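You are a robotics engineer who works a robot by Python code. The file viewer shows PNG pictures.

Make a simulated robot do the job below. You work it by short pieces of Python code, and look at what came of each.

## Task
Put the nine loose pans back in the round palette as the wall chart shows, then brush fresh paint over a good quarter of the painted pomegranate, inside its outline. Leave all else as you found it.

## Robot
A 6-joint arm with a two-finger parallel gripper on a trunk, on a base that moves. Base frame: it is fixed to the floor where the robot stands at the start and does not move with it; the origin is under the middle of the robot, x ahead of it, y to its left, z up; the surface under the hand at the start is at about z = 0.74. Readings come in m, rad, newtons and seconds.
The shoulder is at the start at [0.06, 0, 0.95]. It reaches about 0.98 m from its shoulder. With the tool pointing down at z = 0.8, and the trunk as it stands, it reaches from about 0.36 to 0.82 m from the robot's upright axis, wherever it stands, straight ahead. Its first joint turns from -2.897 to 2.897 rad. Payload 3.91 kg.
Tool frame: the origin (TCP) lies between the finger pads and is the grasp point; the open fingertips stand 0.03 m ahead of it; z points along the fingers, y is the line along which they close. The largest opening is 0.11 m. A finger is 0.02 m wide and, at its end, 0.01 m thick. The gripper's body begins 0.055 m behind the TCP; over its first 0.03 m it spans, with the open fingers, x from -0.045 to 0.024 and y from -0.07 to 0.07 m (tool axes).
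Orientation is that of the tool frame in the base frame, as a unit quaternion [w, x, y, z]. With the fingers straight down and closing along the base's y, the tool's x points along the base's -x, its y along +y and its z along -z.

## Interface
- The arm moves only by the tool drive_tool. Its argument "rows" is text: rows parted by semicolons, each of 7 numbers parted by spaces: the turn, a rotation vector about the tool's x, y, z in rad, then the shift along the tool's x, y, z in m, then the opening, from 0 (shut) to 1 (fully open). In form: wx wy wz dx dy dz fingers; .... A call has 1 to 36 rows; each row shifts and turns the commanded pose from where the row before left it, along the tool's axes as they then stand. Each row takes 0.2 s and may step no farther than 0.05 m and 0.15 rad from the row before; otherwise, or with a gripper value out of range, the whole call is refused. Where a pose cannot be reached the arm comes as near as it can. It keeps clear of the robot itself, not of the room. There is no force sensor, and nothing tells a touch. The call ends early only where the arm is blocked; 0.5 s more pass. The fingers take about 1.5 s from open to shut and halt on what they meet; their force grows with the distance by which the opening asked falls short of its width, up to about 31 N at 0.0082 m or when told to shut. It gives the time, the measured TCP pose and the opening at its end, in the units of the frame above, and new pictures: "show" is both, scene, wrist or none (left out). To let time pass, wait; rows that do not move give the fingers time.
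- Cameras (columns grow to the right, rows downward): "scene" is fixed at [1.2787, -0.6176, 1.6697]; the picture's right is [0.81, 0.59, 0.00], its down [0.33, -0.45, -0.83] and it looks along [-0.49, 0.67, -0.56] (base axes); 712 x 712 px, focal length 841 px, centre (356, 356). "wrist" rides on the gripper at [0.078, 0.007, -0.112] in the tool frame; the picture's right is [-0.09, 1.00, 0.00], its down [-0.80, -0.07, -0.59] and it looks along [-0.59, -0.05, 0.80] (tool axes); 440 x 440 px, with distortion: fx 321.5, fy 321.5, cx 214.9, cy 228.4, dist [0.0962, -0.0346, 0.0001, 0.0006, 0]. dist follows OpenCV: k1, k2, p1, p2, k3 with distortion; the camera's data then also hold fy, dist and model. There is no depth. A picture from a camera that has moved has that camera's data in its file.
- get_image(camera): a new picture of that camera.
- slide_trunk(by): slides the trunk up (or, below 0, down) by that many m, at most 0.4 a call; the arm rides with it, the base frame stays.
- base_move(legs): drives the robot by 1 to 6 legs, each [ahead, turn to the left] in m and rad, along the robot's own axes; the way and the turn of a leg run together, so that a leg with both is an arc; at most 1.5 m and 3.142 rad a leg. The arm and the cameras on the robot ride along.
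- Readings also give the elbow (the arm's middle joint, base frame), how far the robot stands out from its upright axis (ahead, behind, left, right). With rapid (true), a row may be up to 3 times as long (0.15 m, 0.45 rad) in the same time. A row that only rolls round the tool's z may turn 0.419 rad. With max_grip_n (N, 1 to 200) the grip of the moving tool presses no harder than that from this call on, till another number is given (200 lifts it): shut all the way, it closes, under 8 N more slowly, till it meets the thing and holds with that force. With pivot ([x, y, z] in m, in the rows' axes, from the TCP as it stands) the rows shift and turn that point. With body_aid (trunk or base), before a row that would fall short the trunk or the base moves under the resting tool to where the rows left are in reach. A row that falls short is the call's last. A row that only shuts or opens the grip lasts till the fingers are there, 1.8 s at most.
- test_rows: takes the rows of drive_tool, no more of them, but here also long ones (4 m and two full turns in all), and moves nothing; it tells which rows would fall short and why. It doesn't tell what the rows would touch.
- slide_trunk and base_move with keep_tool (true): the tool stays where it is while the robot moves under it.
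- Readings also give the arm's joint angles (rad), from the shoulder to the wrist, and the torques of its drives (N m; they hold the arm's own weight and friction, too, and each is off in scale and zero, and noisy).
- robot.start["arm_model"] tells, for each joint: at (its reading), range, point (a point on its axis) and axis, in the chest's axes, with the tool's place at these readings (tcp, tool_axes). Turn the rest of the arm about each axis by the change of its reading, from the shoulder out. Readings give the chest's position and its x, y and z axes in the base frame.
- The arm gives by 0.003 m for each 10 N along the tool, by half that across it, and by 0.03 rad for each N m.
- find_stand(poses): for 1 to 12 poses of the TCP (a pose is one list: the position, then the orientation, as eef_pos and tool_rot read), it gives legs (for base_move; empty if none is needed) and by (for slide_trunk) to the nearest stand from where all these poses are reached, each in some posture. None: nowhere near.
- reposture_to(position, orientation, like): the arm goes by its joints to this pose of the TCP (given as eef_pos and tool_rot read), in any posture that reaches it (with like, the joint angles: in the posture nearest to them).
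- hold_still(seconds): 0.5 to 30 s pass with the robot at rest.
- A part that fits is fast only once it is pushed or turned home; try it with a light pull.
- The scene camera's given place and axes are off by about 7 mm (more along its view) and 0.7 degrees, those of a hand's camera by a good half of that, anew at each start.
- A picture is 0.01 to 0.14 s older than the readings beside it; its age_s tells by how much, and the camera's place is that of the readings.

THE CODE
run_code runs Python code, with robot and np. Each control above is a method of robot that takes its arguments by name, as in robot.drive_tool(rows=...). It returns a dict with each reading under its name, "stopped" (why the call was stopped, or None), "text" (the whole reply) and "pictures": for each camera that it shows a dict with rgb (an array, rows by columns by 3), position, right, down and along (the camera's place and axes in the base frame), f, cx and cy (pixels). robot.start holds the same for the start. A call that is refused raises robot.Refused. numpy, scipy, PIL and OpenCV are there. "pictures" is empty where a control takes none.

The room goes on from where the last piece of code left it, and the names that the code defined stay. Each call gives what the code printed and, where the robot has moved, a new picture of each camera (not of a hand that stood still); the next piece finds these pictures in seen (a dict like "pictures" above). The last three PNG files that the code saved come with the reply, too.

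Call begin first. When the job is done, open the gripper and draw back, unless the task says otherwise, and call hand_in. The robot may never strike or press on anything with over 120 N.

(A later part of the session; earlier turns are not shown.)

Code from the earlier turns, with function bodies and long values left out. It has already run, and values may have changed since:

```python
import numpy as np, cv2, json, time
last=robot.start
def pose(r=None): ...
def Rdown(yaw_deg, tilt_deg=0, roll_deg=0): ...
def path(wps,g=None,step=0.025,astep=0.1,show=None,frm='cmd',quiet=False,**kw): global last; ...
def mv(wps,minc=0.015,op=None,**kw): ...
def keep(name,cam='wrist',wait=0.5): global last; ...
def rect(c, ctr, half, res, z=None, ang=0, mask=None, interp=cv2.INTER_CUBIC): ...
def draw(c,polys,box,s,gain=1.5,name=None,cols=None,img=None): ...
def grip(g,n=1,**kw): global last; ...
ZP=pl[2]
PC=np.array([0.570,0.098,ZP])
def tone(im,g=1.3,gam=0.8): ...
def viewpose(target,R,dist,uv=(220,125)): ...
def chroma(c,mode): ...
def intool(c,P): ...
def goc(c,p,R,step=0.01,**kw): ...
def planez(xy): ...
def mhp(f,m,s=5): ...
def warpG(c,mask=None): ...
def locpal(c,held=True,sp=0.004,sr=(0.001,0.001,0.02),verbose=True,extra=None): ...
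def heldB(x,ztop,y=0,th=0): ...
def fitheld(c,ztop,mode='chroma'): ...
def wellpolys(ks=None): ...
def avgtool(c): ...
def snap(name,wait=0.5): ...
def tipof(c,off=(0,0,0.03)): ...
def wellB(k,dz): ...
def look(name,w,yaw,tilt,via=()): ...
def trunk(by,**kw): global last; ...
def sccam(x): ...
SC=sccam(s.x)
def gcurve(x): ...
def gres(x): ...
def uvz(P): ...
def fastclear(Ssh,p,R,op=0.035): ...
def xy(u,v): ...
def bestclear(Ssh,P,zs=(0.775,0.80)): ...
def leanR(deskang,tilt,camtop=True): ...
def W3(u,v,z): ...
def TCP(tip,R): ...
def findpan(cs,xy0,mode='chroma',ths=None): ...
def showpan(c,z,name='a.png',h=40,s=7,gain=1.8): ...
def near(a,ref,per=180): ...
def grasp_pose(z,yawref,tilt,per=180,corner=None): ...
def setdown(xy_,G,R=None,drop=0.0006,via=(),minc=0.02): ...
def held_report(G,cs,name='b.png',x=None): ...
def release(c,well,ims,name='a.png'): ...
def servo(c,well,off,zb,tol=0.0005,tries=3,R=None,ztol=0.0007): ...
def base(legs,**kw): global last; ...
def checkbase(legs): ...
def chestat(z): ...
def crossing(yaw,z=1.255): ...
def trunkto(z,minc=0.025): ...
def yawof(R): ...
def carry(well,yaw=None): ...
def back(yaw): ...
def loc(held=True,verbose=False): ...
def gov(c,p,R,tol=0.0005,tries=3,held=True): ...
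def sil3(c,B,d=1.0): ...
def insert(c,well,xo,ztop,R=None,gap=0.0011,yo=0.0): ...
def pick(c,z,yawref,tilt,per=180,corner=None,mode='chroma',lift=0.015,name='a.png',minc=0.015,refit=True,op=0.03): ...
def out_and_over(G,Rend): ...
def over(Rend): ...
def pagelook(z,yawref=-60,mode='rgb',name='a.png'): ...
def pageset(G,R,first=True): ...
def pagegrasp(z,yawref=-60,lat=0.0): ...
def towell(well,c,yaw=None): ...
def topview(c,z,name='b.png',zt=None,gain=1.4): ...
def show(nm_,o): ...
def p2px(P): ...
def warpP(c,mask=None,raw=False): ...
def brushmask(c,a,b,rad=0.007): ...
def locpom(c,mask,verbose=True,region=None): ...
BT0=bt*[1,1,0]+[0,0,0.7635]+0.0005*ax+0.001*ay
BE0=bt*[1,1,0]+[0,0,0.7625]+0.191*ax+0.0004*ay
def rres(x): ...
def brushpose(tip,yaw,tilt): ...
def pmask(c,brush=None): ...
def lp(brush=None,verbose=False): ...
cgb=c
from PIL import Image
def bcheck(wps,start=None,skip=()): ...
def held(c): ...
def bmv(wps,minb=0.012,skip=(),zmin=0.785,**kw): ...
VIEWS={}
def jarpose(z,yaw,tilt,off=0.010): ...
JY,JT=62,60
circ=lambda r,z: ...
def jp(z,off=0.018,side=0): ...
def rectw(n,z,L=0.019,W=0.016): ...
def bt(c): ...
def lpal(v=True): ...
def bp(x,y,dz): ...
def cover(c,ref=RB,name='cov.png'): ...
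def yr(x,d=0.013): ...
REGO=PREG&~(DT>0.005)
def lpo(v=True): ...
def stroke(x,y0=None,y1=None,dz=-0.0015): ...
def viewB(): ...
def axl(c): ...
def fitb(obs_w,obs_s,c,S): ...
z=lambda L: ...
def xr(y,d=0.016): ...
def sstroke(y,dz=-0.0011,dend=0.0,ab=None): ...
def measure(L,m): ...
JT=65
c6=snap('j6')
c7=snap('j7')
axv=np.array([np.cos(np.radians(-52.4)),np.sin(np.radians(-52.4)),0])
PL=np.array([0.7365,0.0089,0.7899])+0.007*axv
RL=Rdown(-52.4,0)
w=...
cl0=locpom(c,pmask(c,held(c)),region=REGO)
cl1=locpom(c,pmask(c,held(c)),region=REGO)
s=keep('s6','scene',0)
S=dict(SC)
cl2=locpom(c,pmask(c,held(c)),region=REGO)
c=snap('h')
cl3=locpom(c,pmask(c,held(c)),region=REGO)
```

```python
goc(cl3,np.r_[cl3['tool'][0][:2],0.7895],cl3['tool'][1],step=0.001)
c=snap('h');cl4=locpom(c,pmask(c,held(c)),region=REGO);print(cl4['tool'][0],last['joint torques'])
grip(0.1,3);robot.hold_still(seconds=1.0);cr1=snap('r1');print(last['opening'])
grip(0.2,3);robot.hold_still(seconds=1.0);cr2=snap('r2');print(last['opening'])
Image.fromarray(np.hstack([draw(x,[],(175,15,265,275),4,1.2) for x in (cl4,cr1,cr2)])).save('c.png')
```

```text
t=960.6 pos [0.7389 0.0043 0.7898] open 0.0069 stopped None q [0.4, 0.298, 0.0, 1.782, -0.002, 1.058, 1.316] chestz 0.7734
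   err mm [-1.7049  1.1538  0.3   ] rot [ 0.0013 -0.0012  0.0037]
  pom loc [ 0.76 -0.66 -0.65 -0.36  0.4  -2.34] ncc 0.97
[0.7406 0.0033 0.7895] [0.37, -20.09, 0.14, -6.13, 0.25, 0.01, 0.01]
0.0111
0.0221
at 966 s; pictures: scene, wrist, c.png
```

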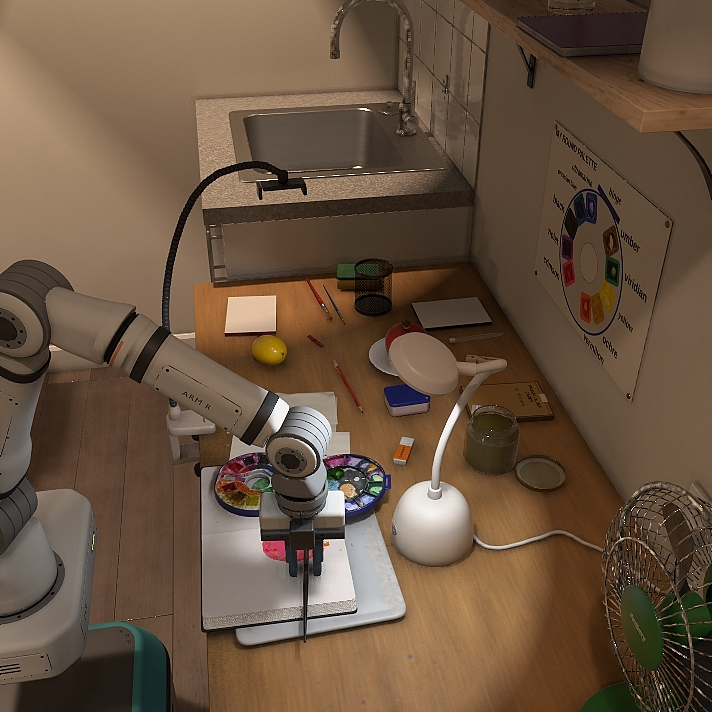

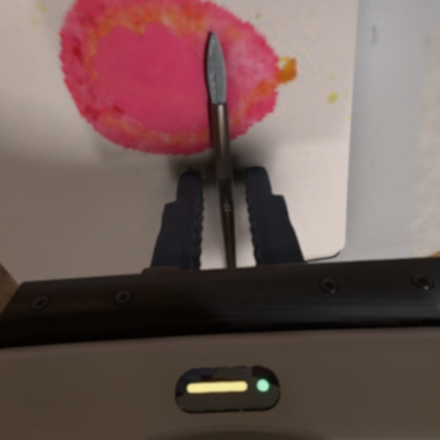

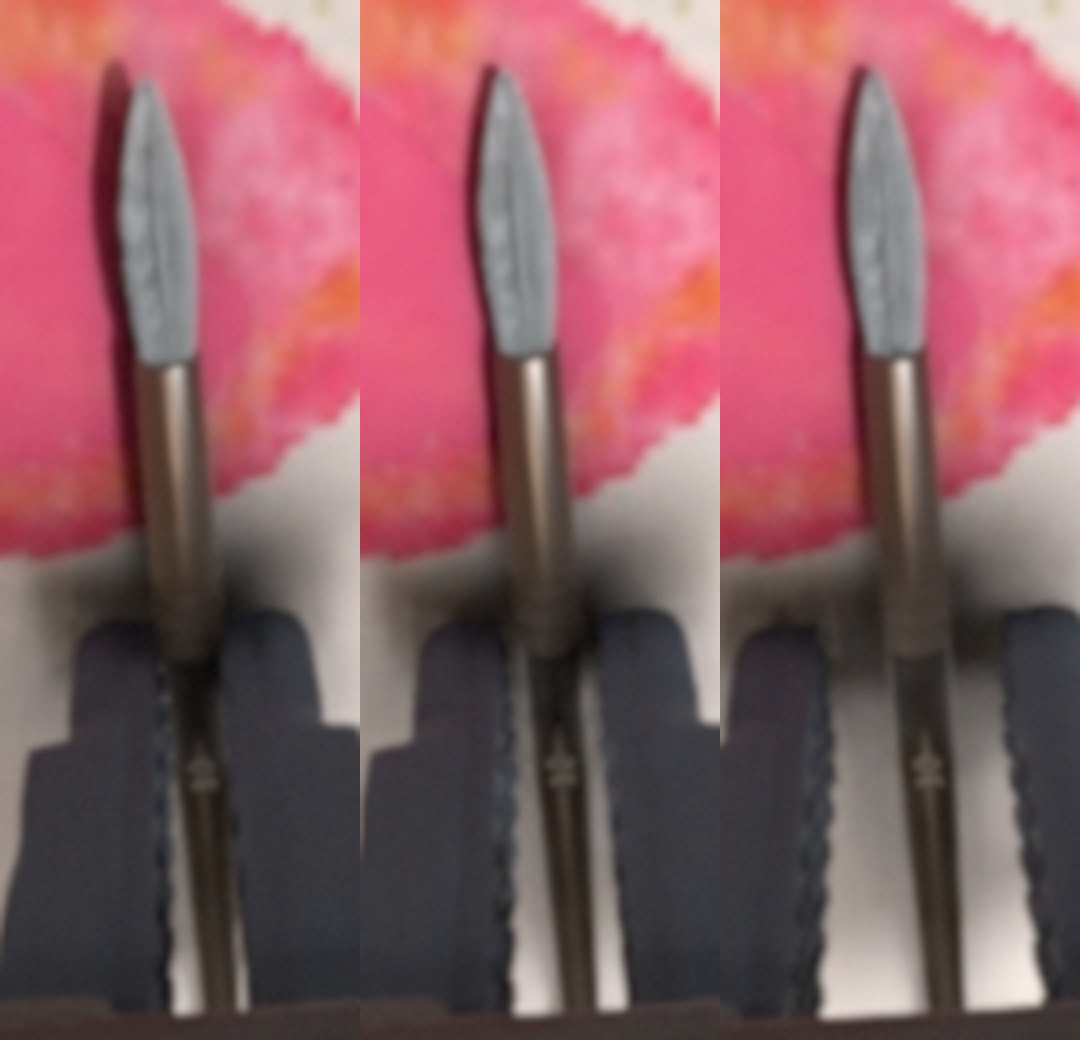

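```python
p,R=pose()
mv([(p+[0,0,0.04],R)],step=0.01)
mv([(np.array([0.66,0.02,0.85]),Rdown(20,8)),VIEWS['B']])
mv([VIEWS['B']],quiet=True)
c=snap('fB');bm=(BT0+0.007*axv,BE0+0.007*axv)
vf=locpom(c,pmask(c,bm),region=REGO)
im,m=warpP(vf,pmask(vf,bm),raw=True)
Lf,mf=cover(vf)
Rv=Rdown(60,0);pv=viewpose(np.r_[PC[:2],ZP],Rv,0.2,(215,95))
mv([(pv,Rv)])
cf=locpal(snap('fP'),held=False)
a=tone(rect(cf,np.r_[PC[:2],ZP],0.075,0.0002),1.4)
Image.fromarray(a).save('pal.png')
```

```text
check: clearance (0.0593, 'wrist', 'lamphead') ik err 0.0000 q_end [ 0.4   0.26  0.    1.72 -0.    1.15  1.31]
t=967.5 pos [0.7402 0.0031 0.8301] open 0.0221 stopped None q [0.4, 0.264, 0.0, 1.719, 0.0, 1.155, 1.314] chestz 0.7734
   err mm [-0.1  0.1 -0.7] rot [0. 0. 0.]
check: clearance (0.0649, 'wrist', 'lamphead') ik err 0.0000 q_end [ 0.32  0.05  0.    2.02  0.22  0.99 -1.2 ]
t=973.1 pos [0.6369 0.042  0.8301] open 0.0221 stopped None q [0.314, 0.047, 0.0, 2.011, 0.227, 0.997, -1.192] chestz 0.7734
   err mm [-0.1067  1.595   1.0674] rot [ 0.0045  0.0045 -0.0024]
  pom loc [ 0.77  0.28 -1.98  0.83 -4.15  2.99] ncc 0.98
check: clearance (0.1435, 'wrist', 'lamphead') ik err 0.0000 q_end [-0.01  0.12  0.    1.87 -0.    1.16 -0.24]
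t=976.1 pos [0.586  0.128  0.8459] open 0.0221 stopped None q [-0.009, 0.119, 0.0, 1.866, 0.0, 1.15, -0.239] chestz 0.7734
   err mm [ 0.0344 -0.4884 -0.7632] rot [ 0.0037 -0.0025  0.0028]
  loc d mm [-0.26  0.38 -0.2 ] mrad [ 0.8  0.9 -0.4] ncc 0.95 n 25135 sd [0.03 0.03 0.04] tcp [586.2  129.05 845.47]
at 977 s; pictures: scene, wrist, cov.png, pal.png
```

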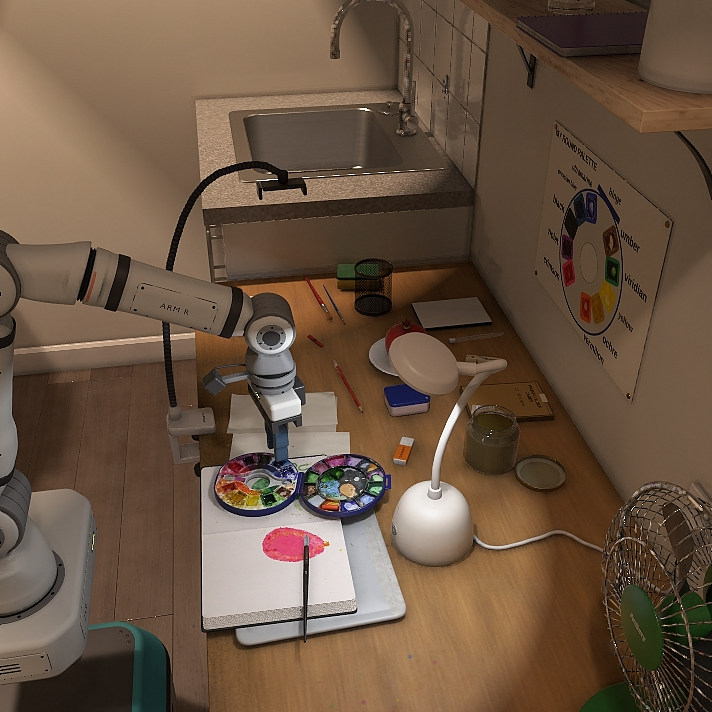

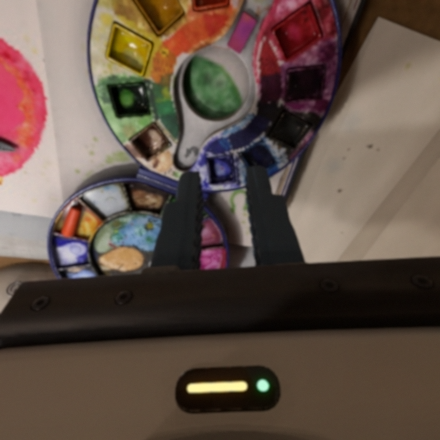

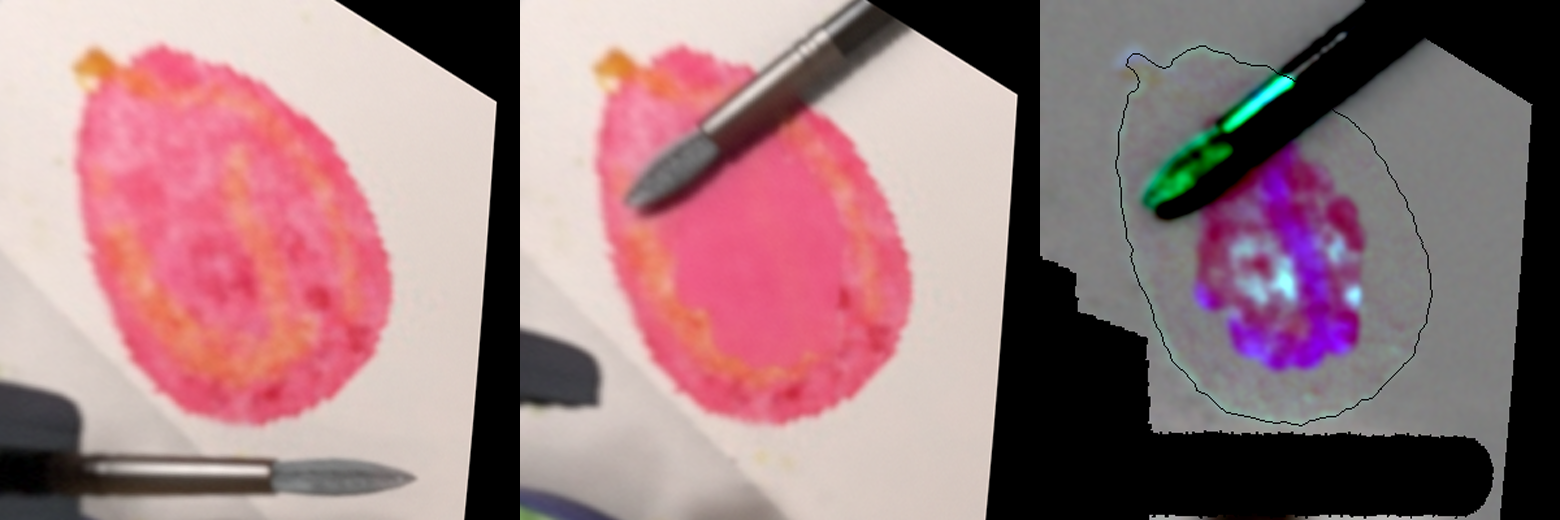

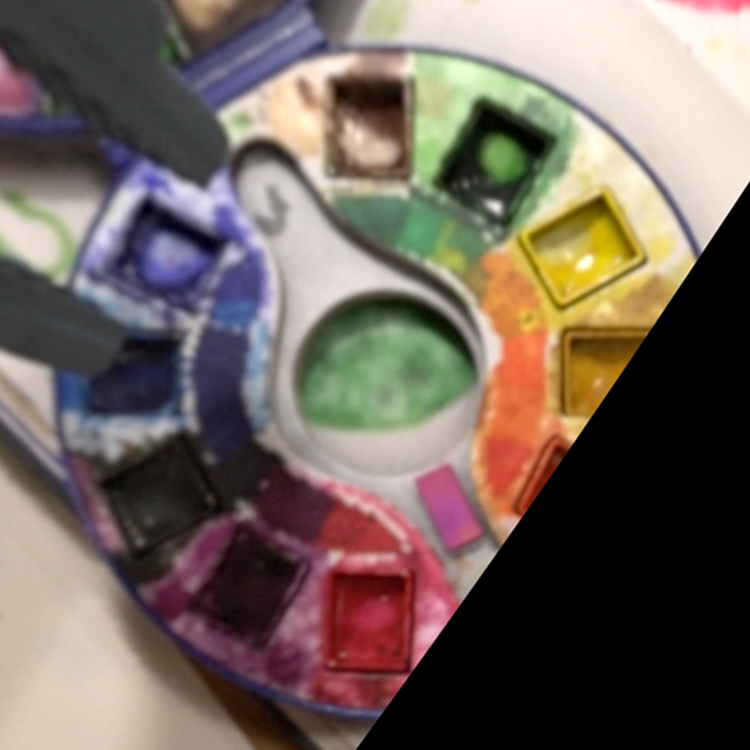

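```python
mv([(np.array([0.55,0.07,0.93]),Rdown(46,0))],minc=0.03)
grip(1.0,2,max_grip_n=200)
mv([(np.array([0.51,0.03,1.0]),Rdown(46,0))],minc=0.03)
last=robot.hold_still(seconds=3.0)
sf=keep('sf','scene',0)
s0=robot.start['pictures']['scene']['rgb']
Image.fromarray(np.hstack([cv2.resize(x[240:680,150:650],None,fx=1.7,fy=1.7,interpolation=cv2.INTER_CUBIC) for x in (s0,sf['rgb'])])).save('cmp.png')
print(last['opening'],last['eef_pos'])
```

```text
check: clearance (0.1546, 'wrist', 'lamphead') ik err 0.0000 q_end [ 0.03 -0.09  0.    1.87 -0.    1.36 -0.03]
t=978.0 pos [0.5501 0.0705 0.9295] open 0.0221 stopped None q [0.033, -0.086, 0.0, 1.866, 0.005, 1.361, -0.031] chestz 0.7734
   err mm [ 0.1  0.5 -0.5] rot [ 0.0018  0.0008 -0.0017]
check: clearance (0.1627, 'f1', 'goose') ik err 0.0000 q_end [ 0.03 -0.23  0.    1.81 -0.    1.56 -0.03]
t=981.0 pos [0.51   0.0291 1.    ] open 0.1099 stopped None q [0.035, -0.229, 0.0, 1.808, 0.003, 1.562, -0.033] chestz 0.7734
   err mm [ 0.  -0.9 -0. ] rot [ 0.0018  0.0008 -0.0017]
0.1099 [0.5099, 0.0291, 0.9998]
at 984 s; pictures: scene, wrist, cmp.png
```

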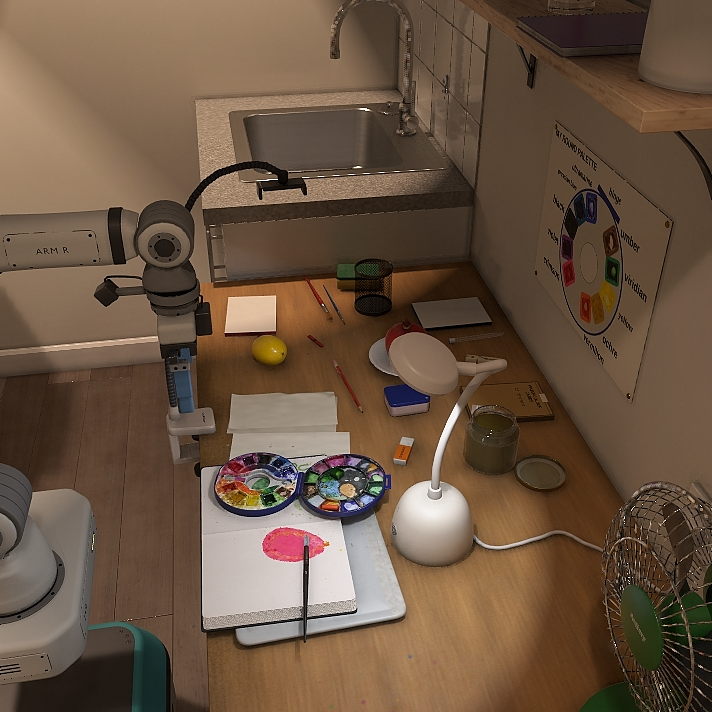

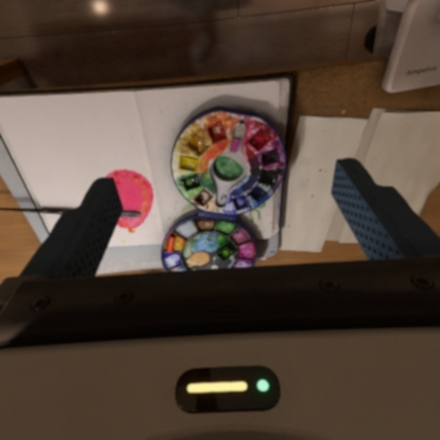

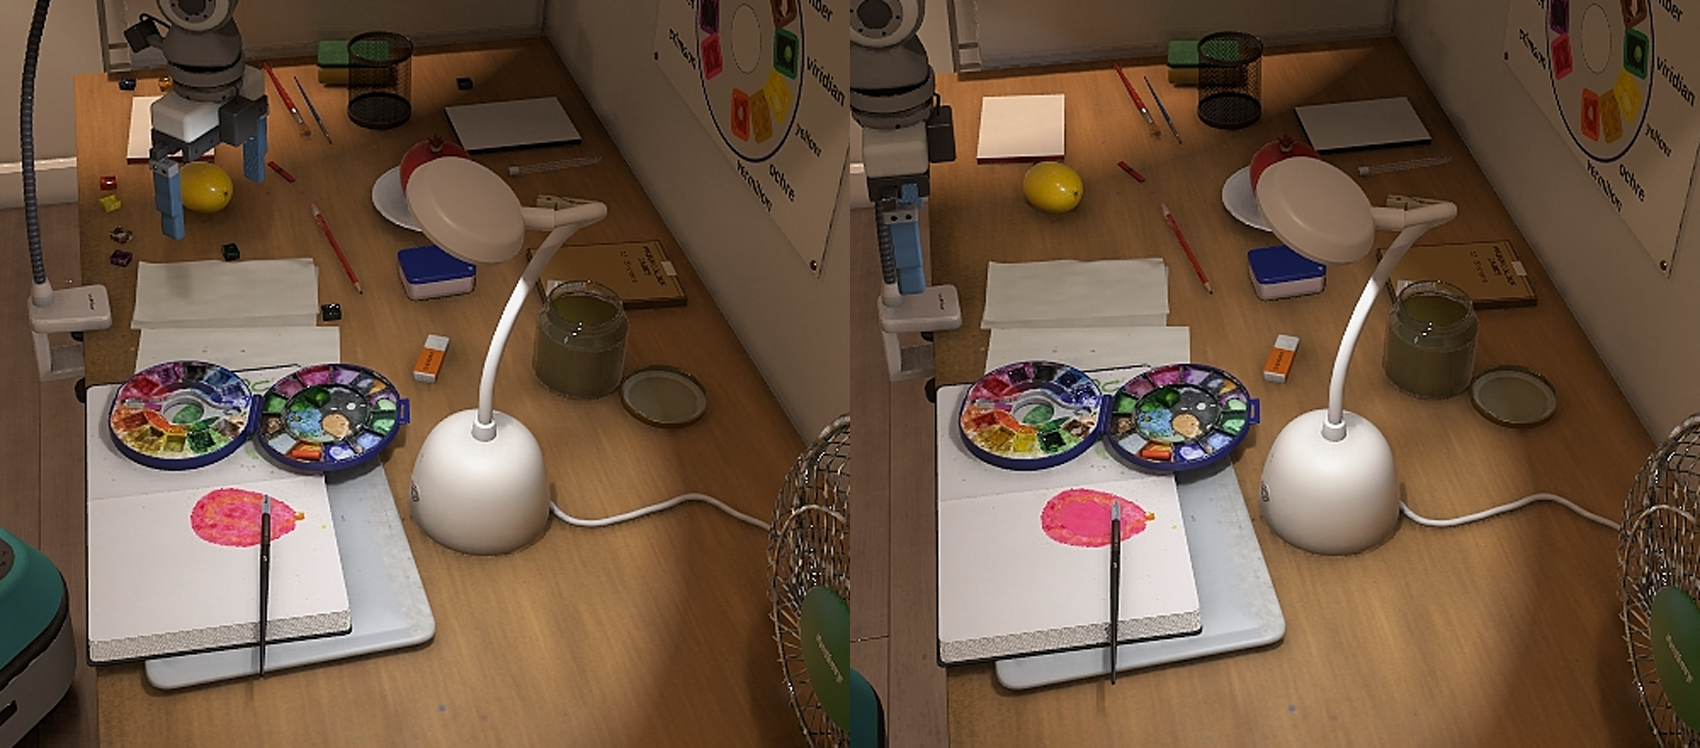

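Request:
hand_in()

```text
Handed in.
```

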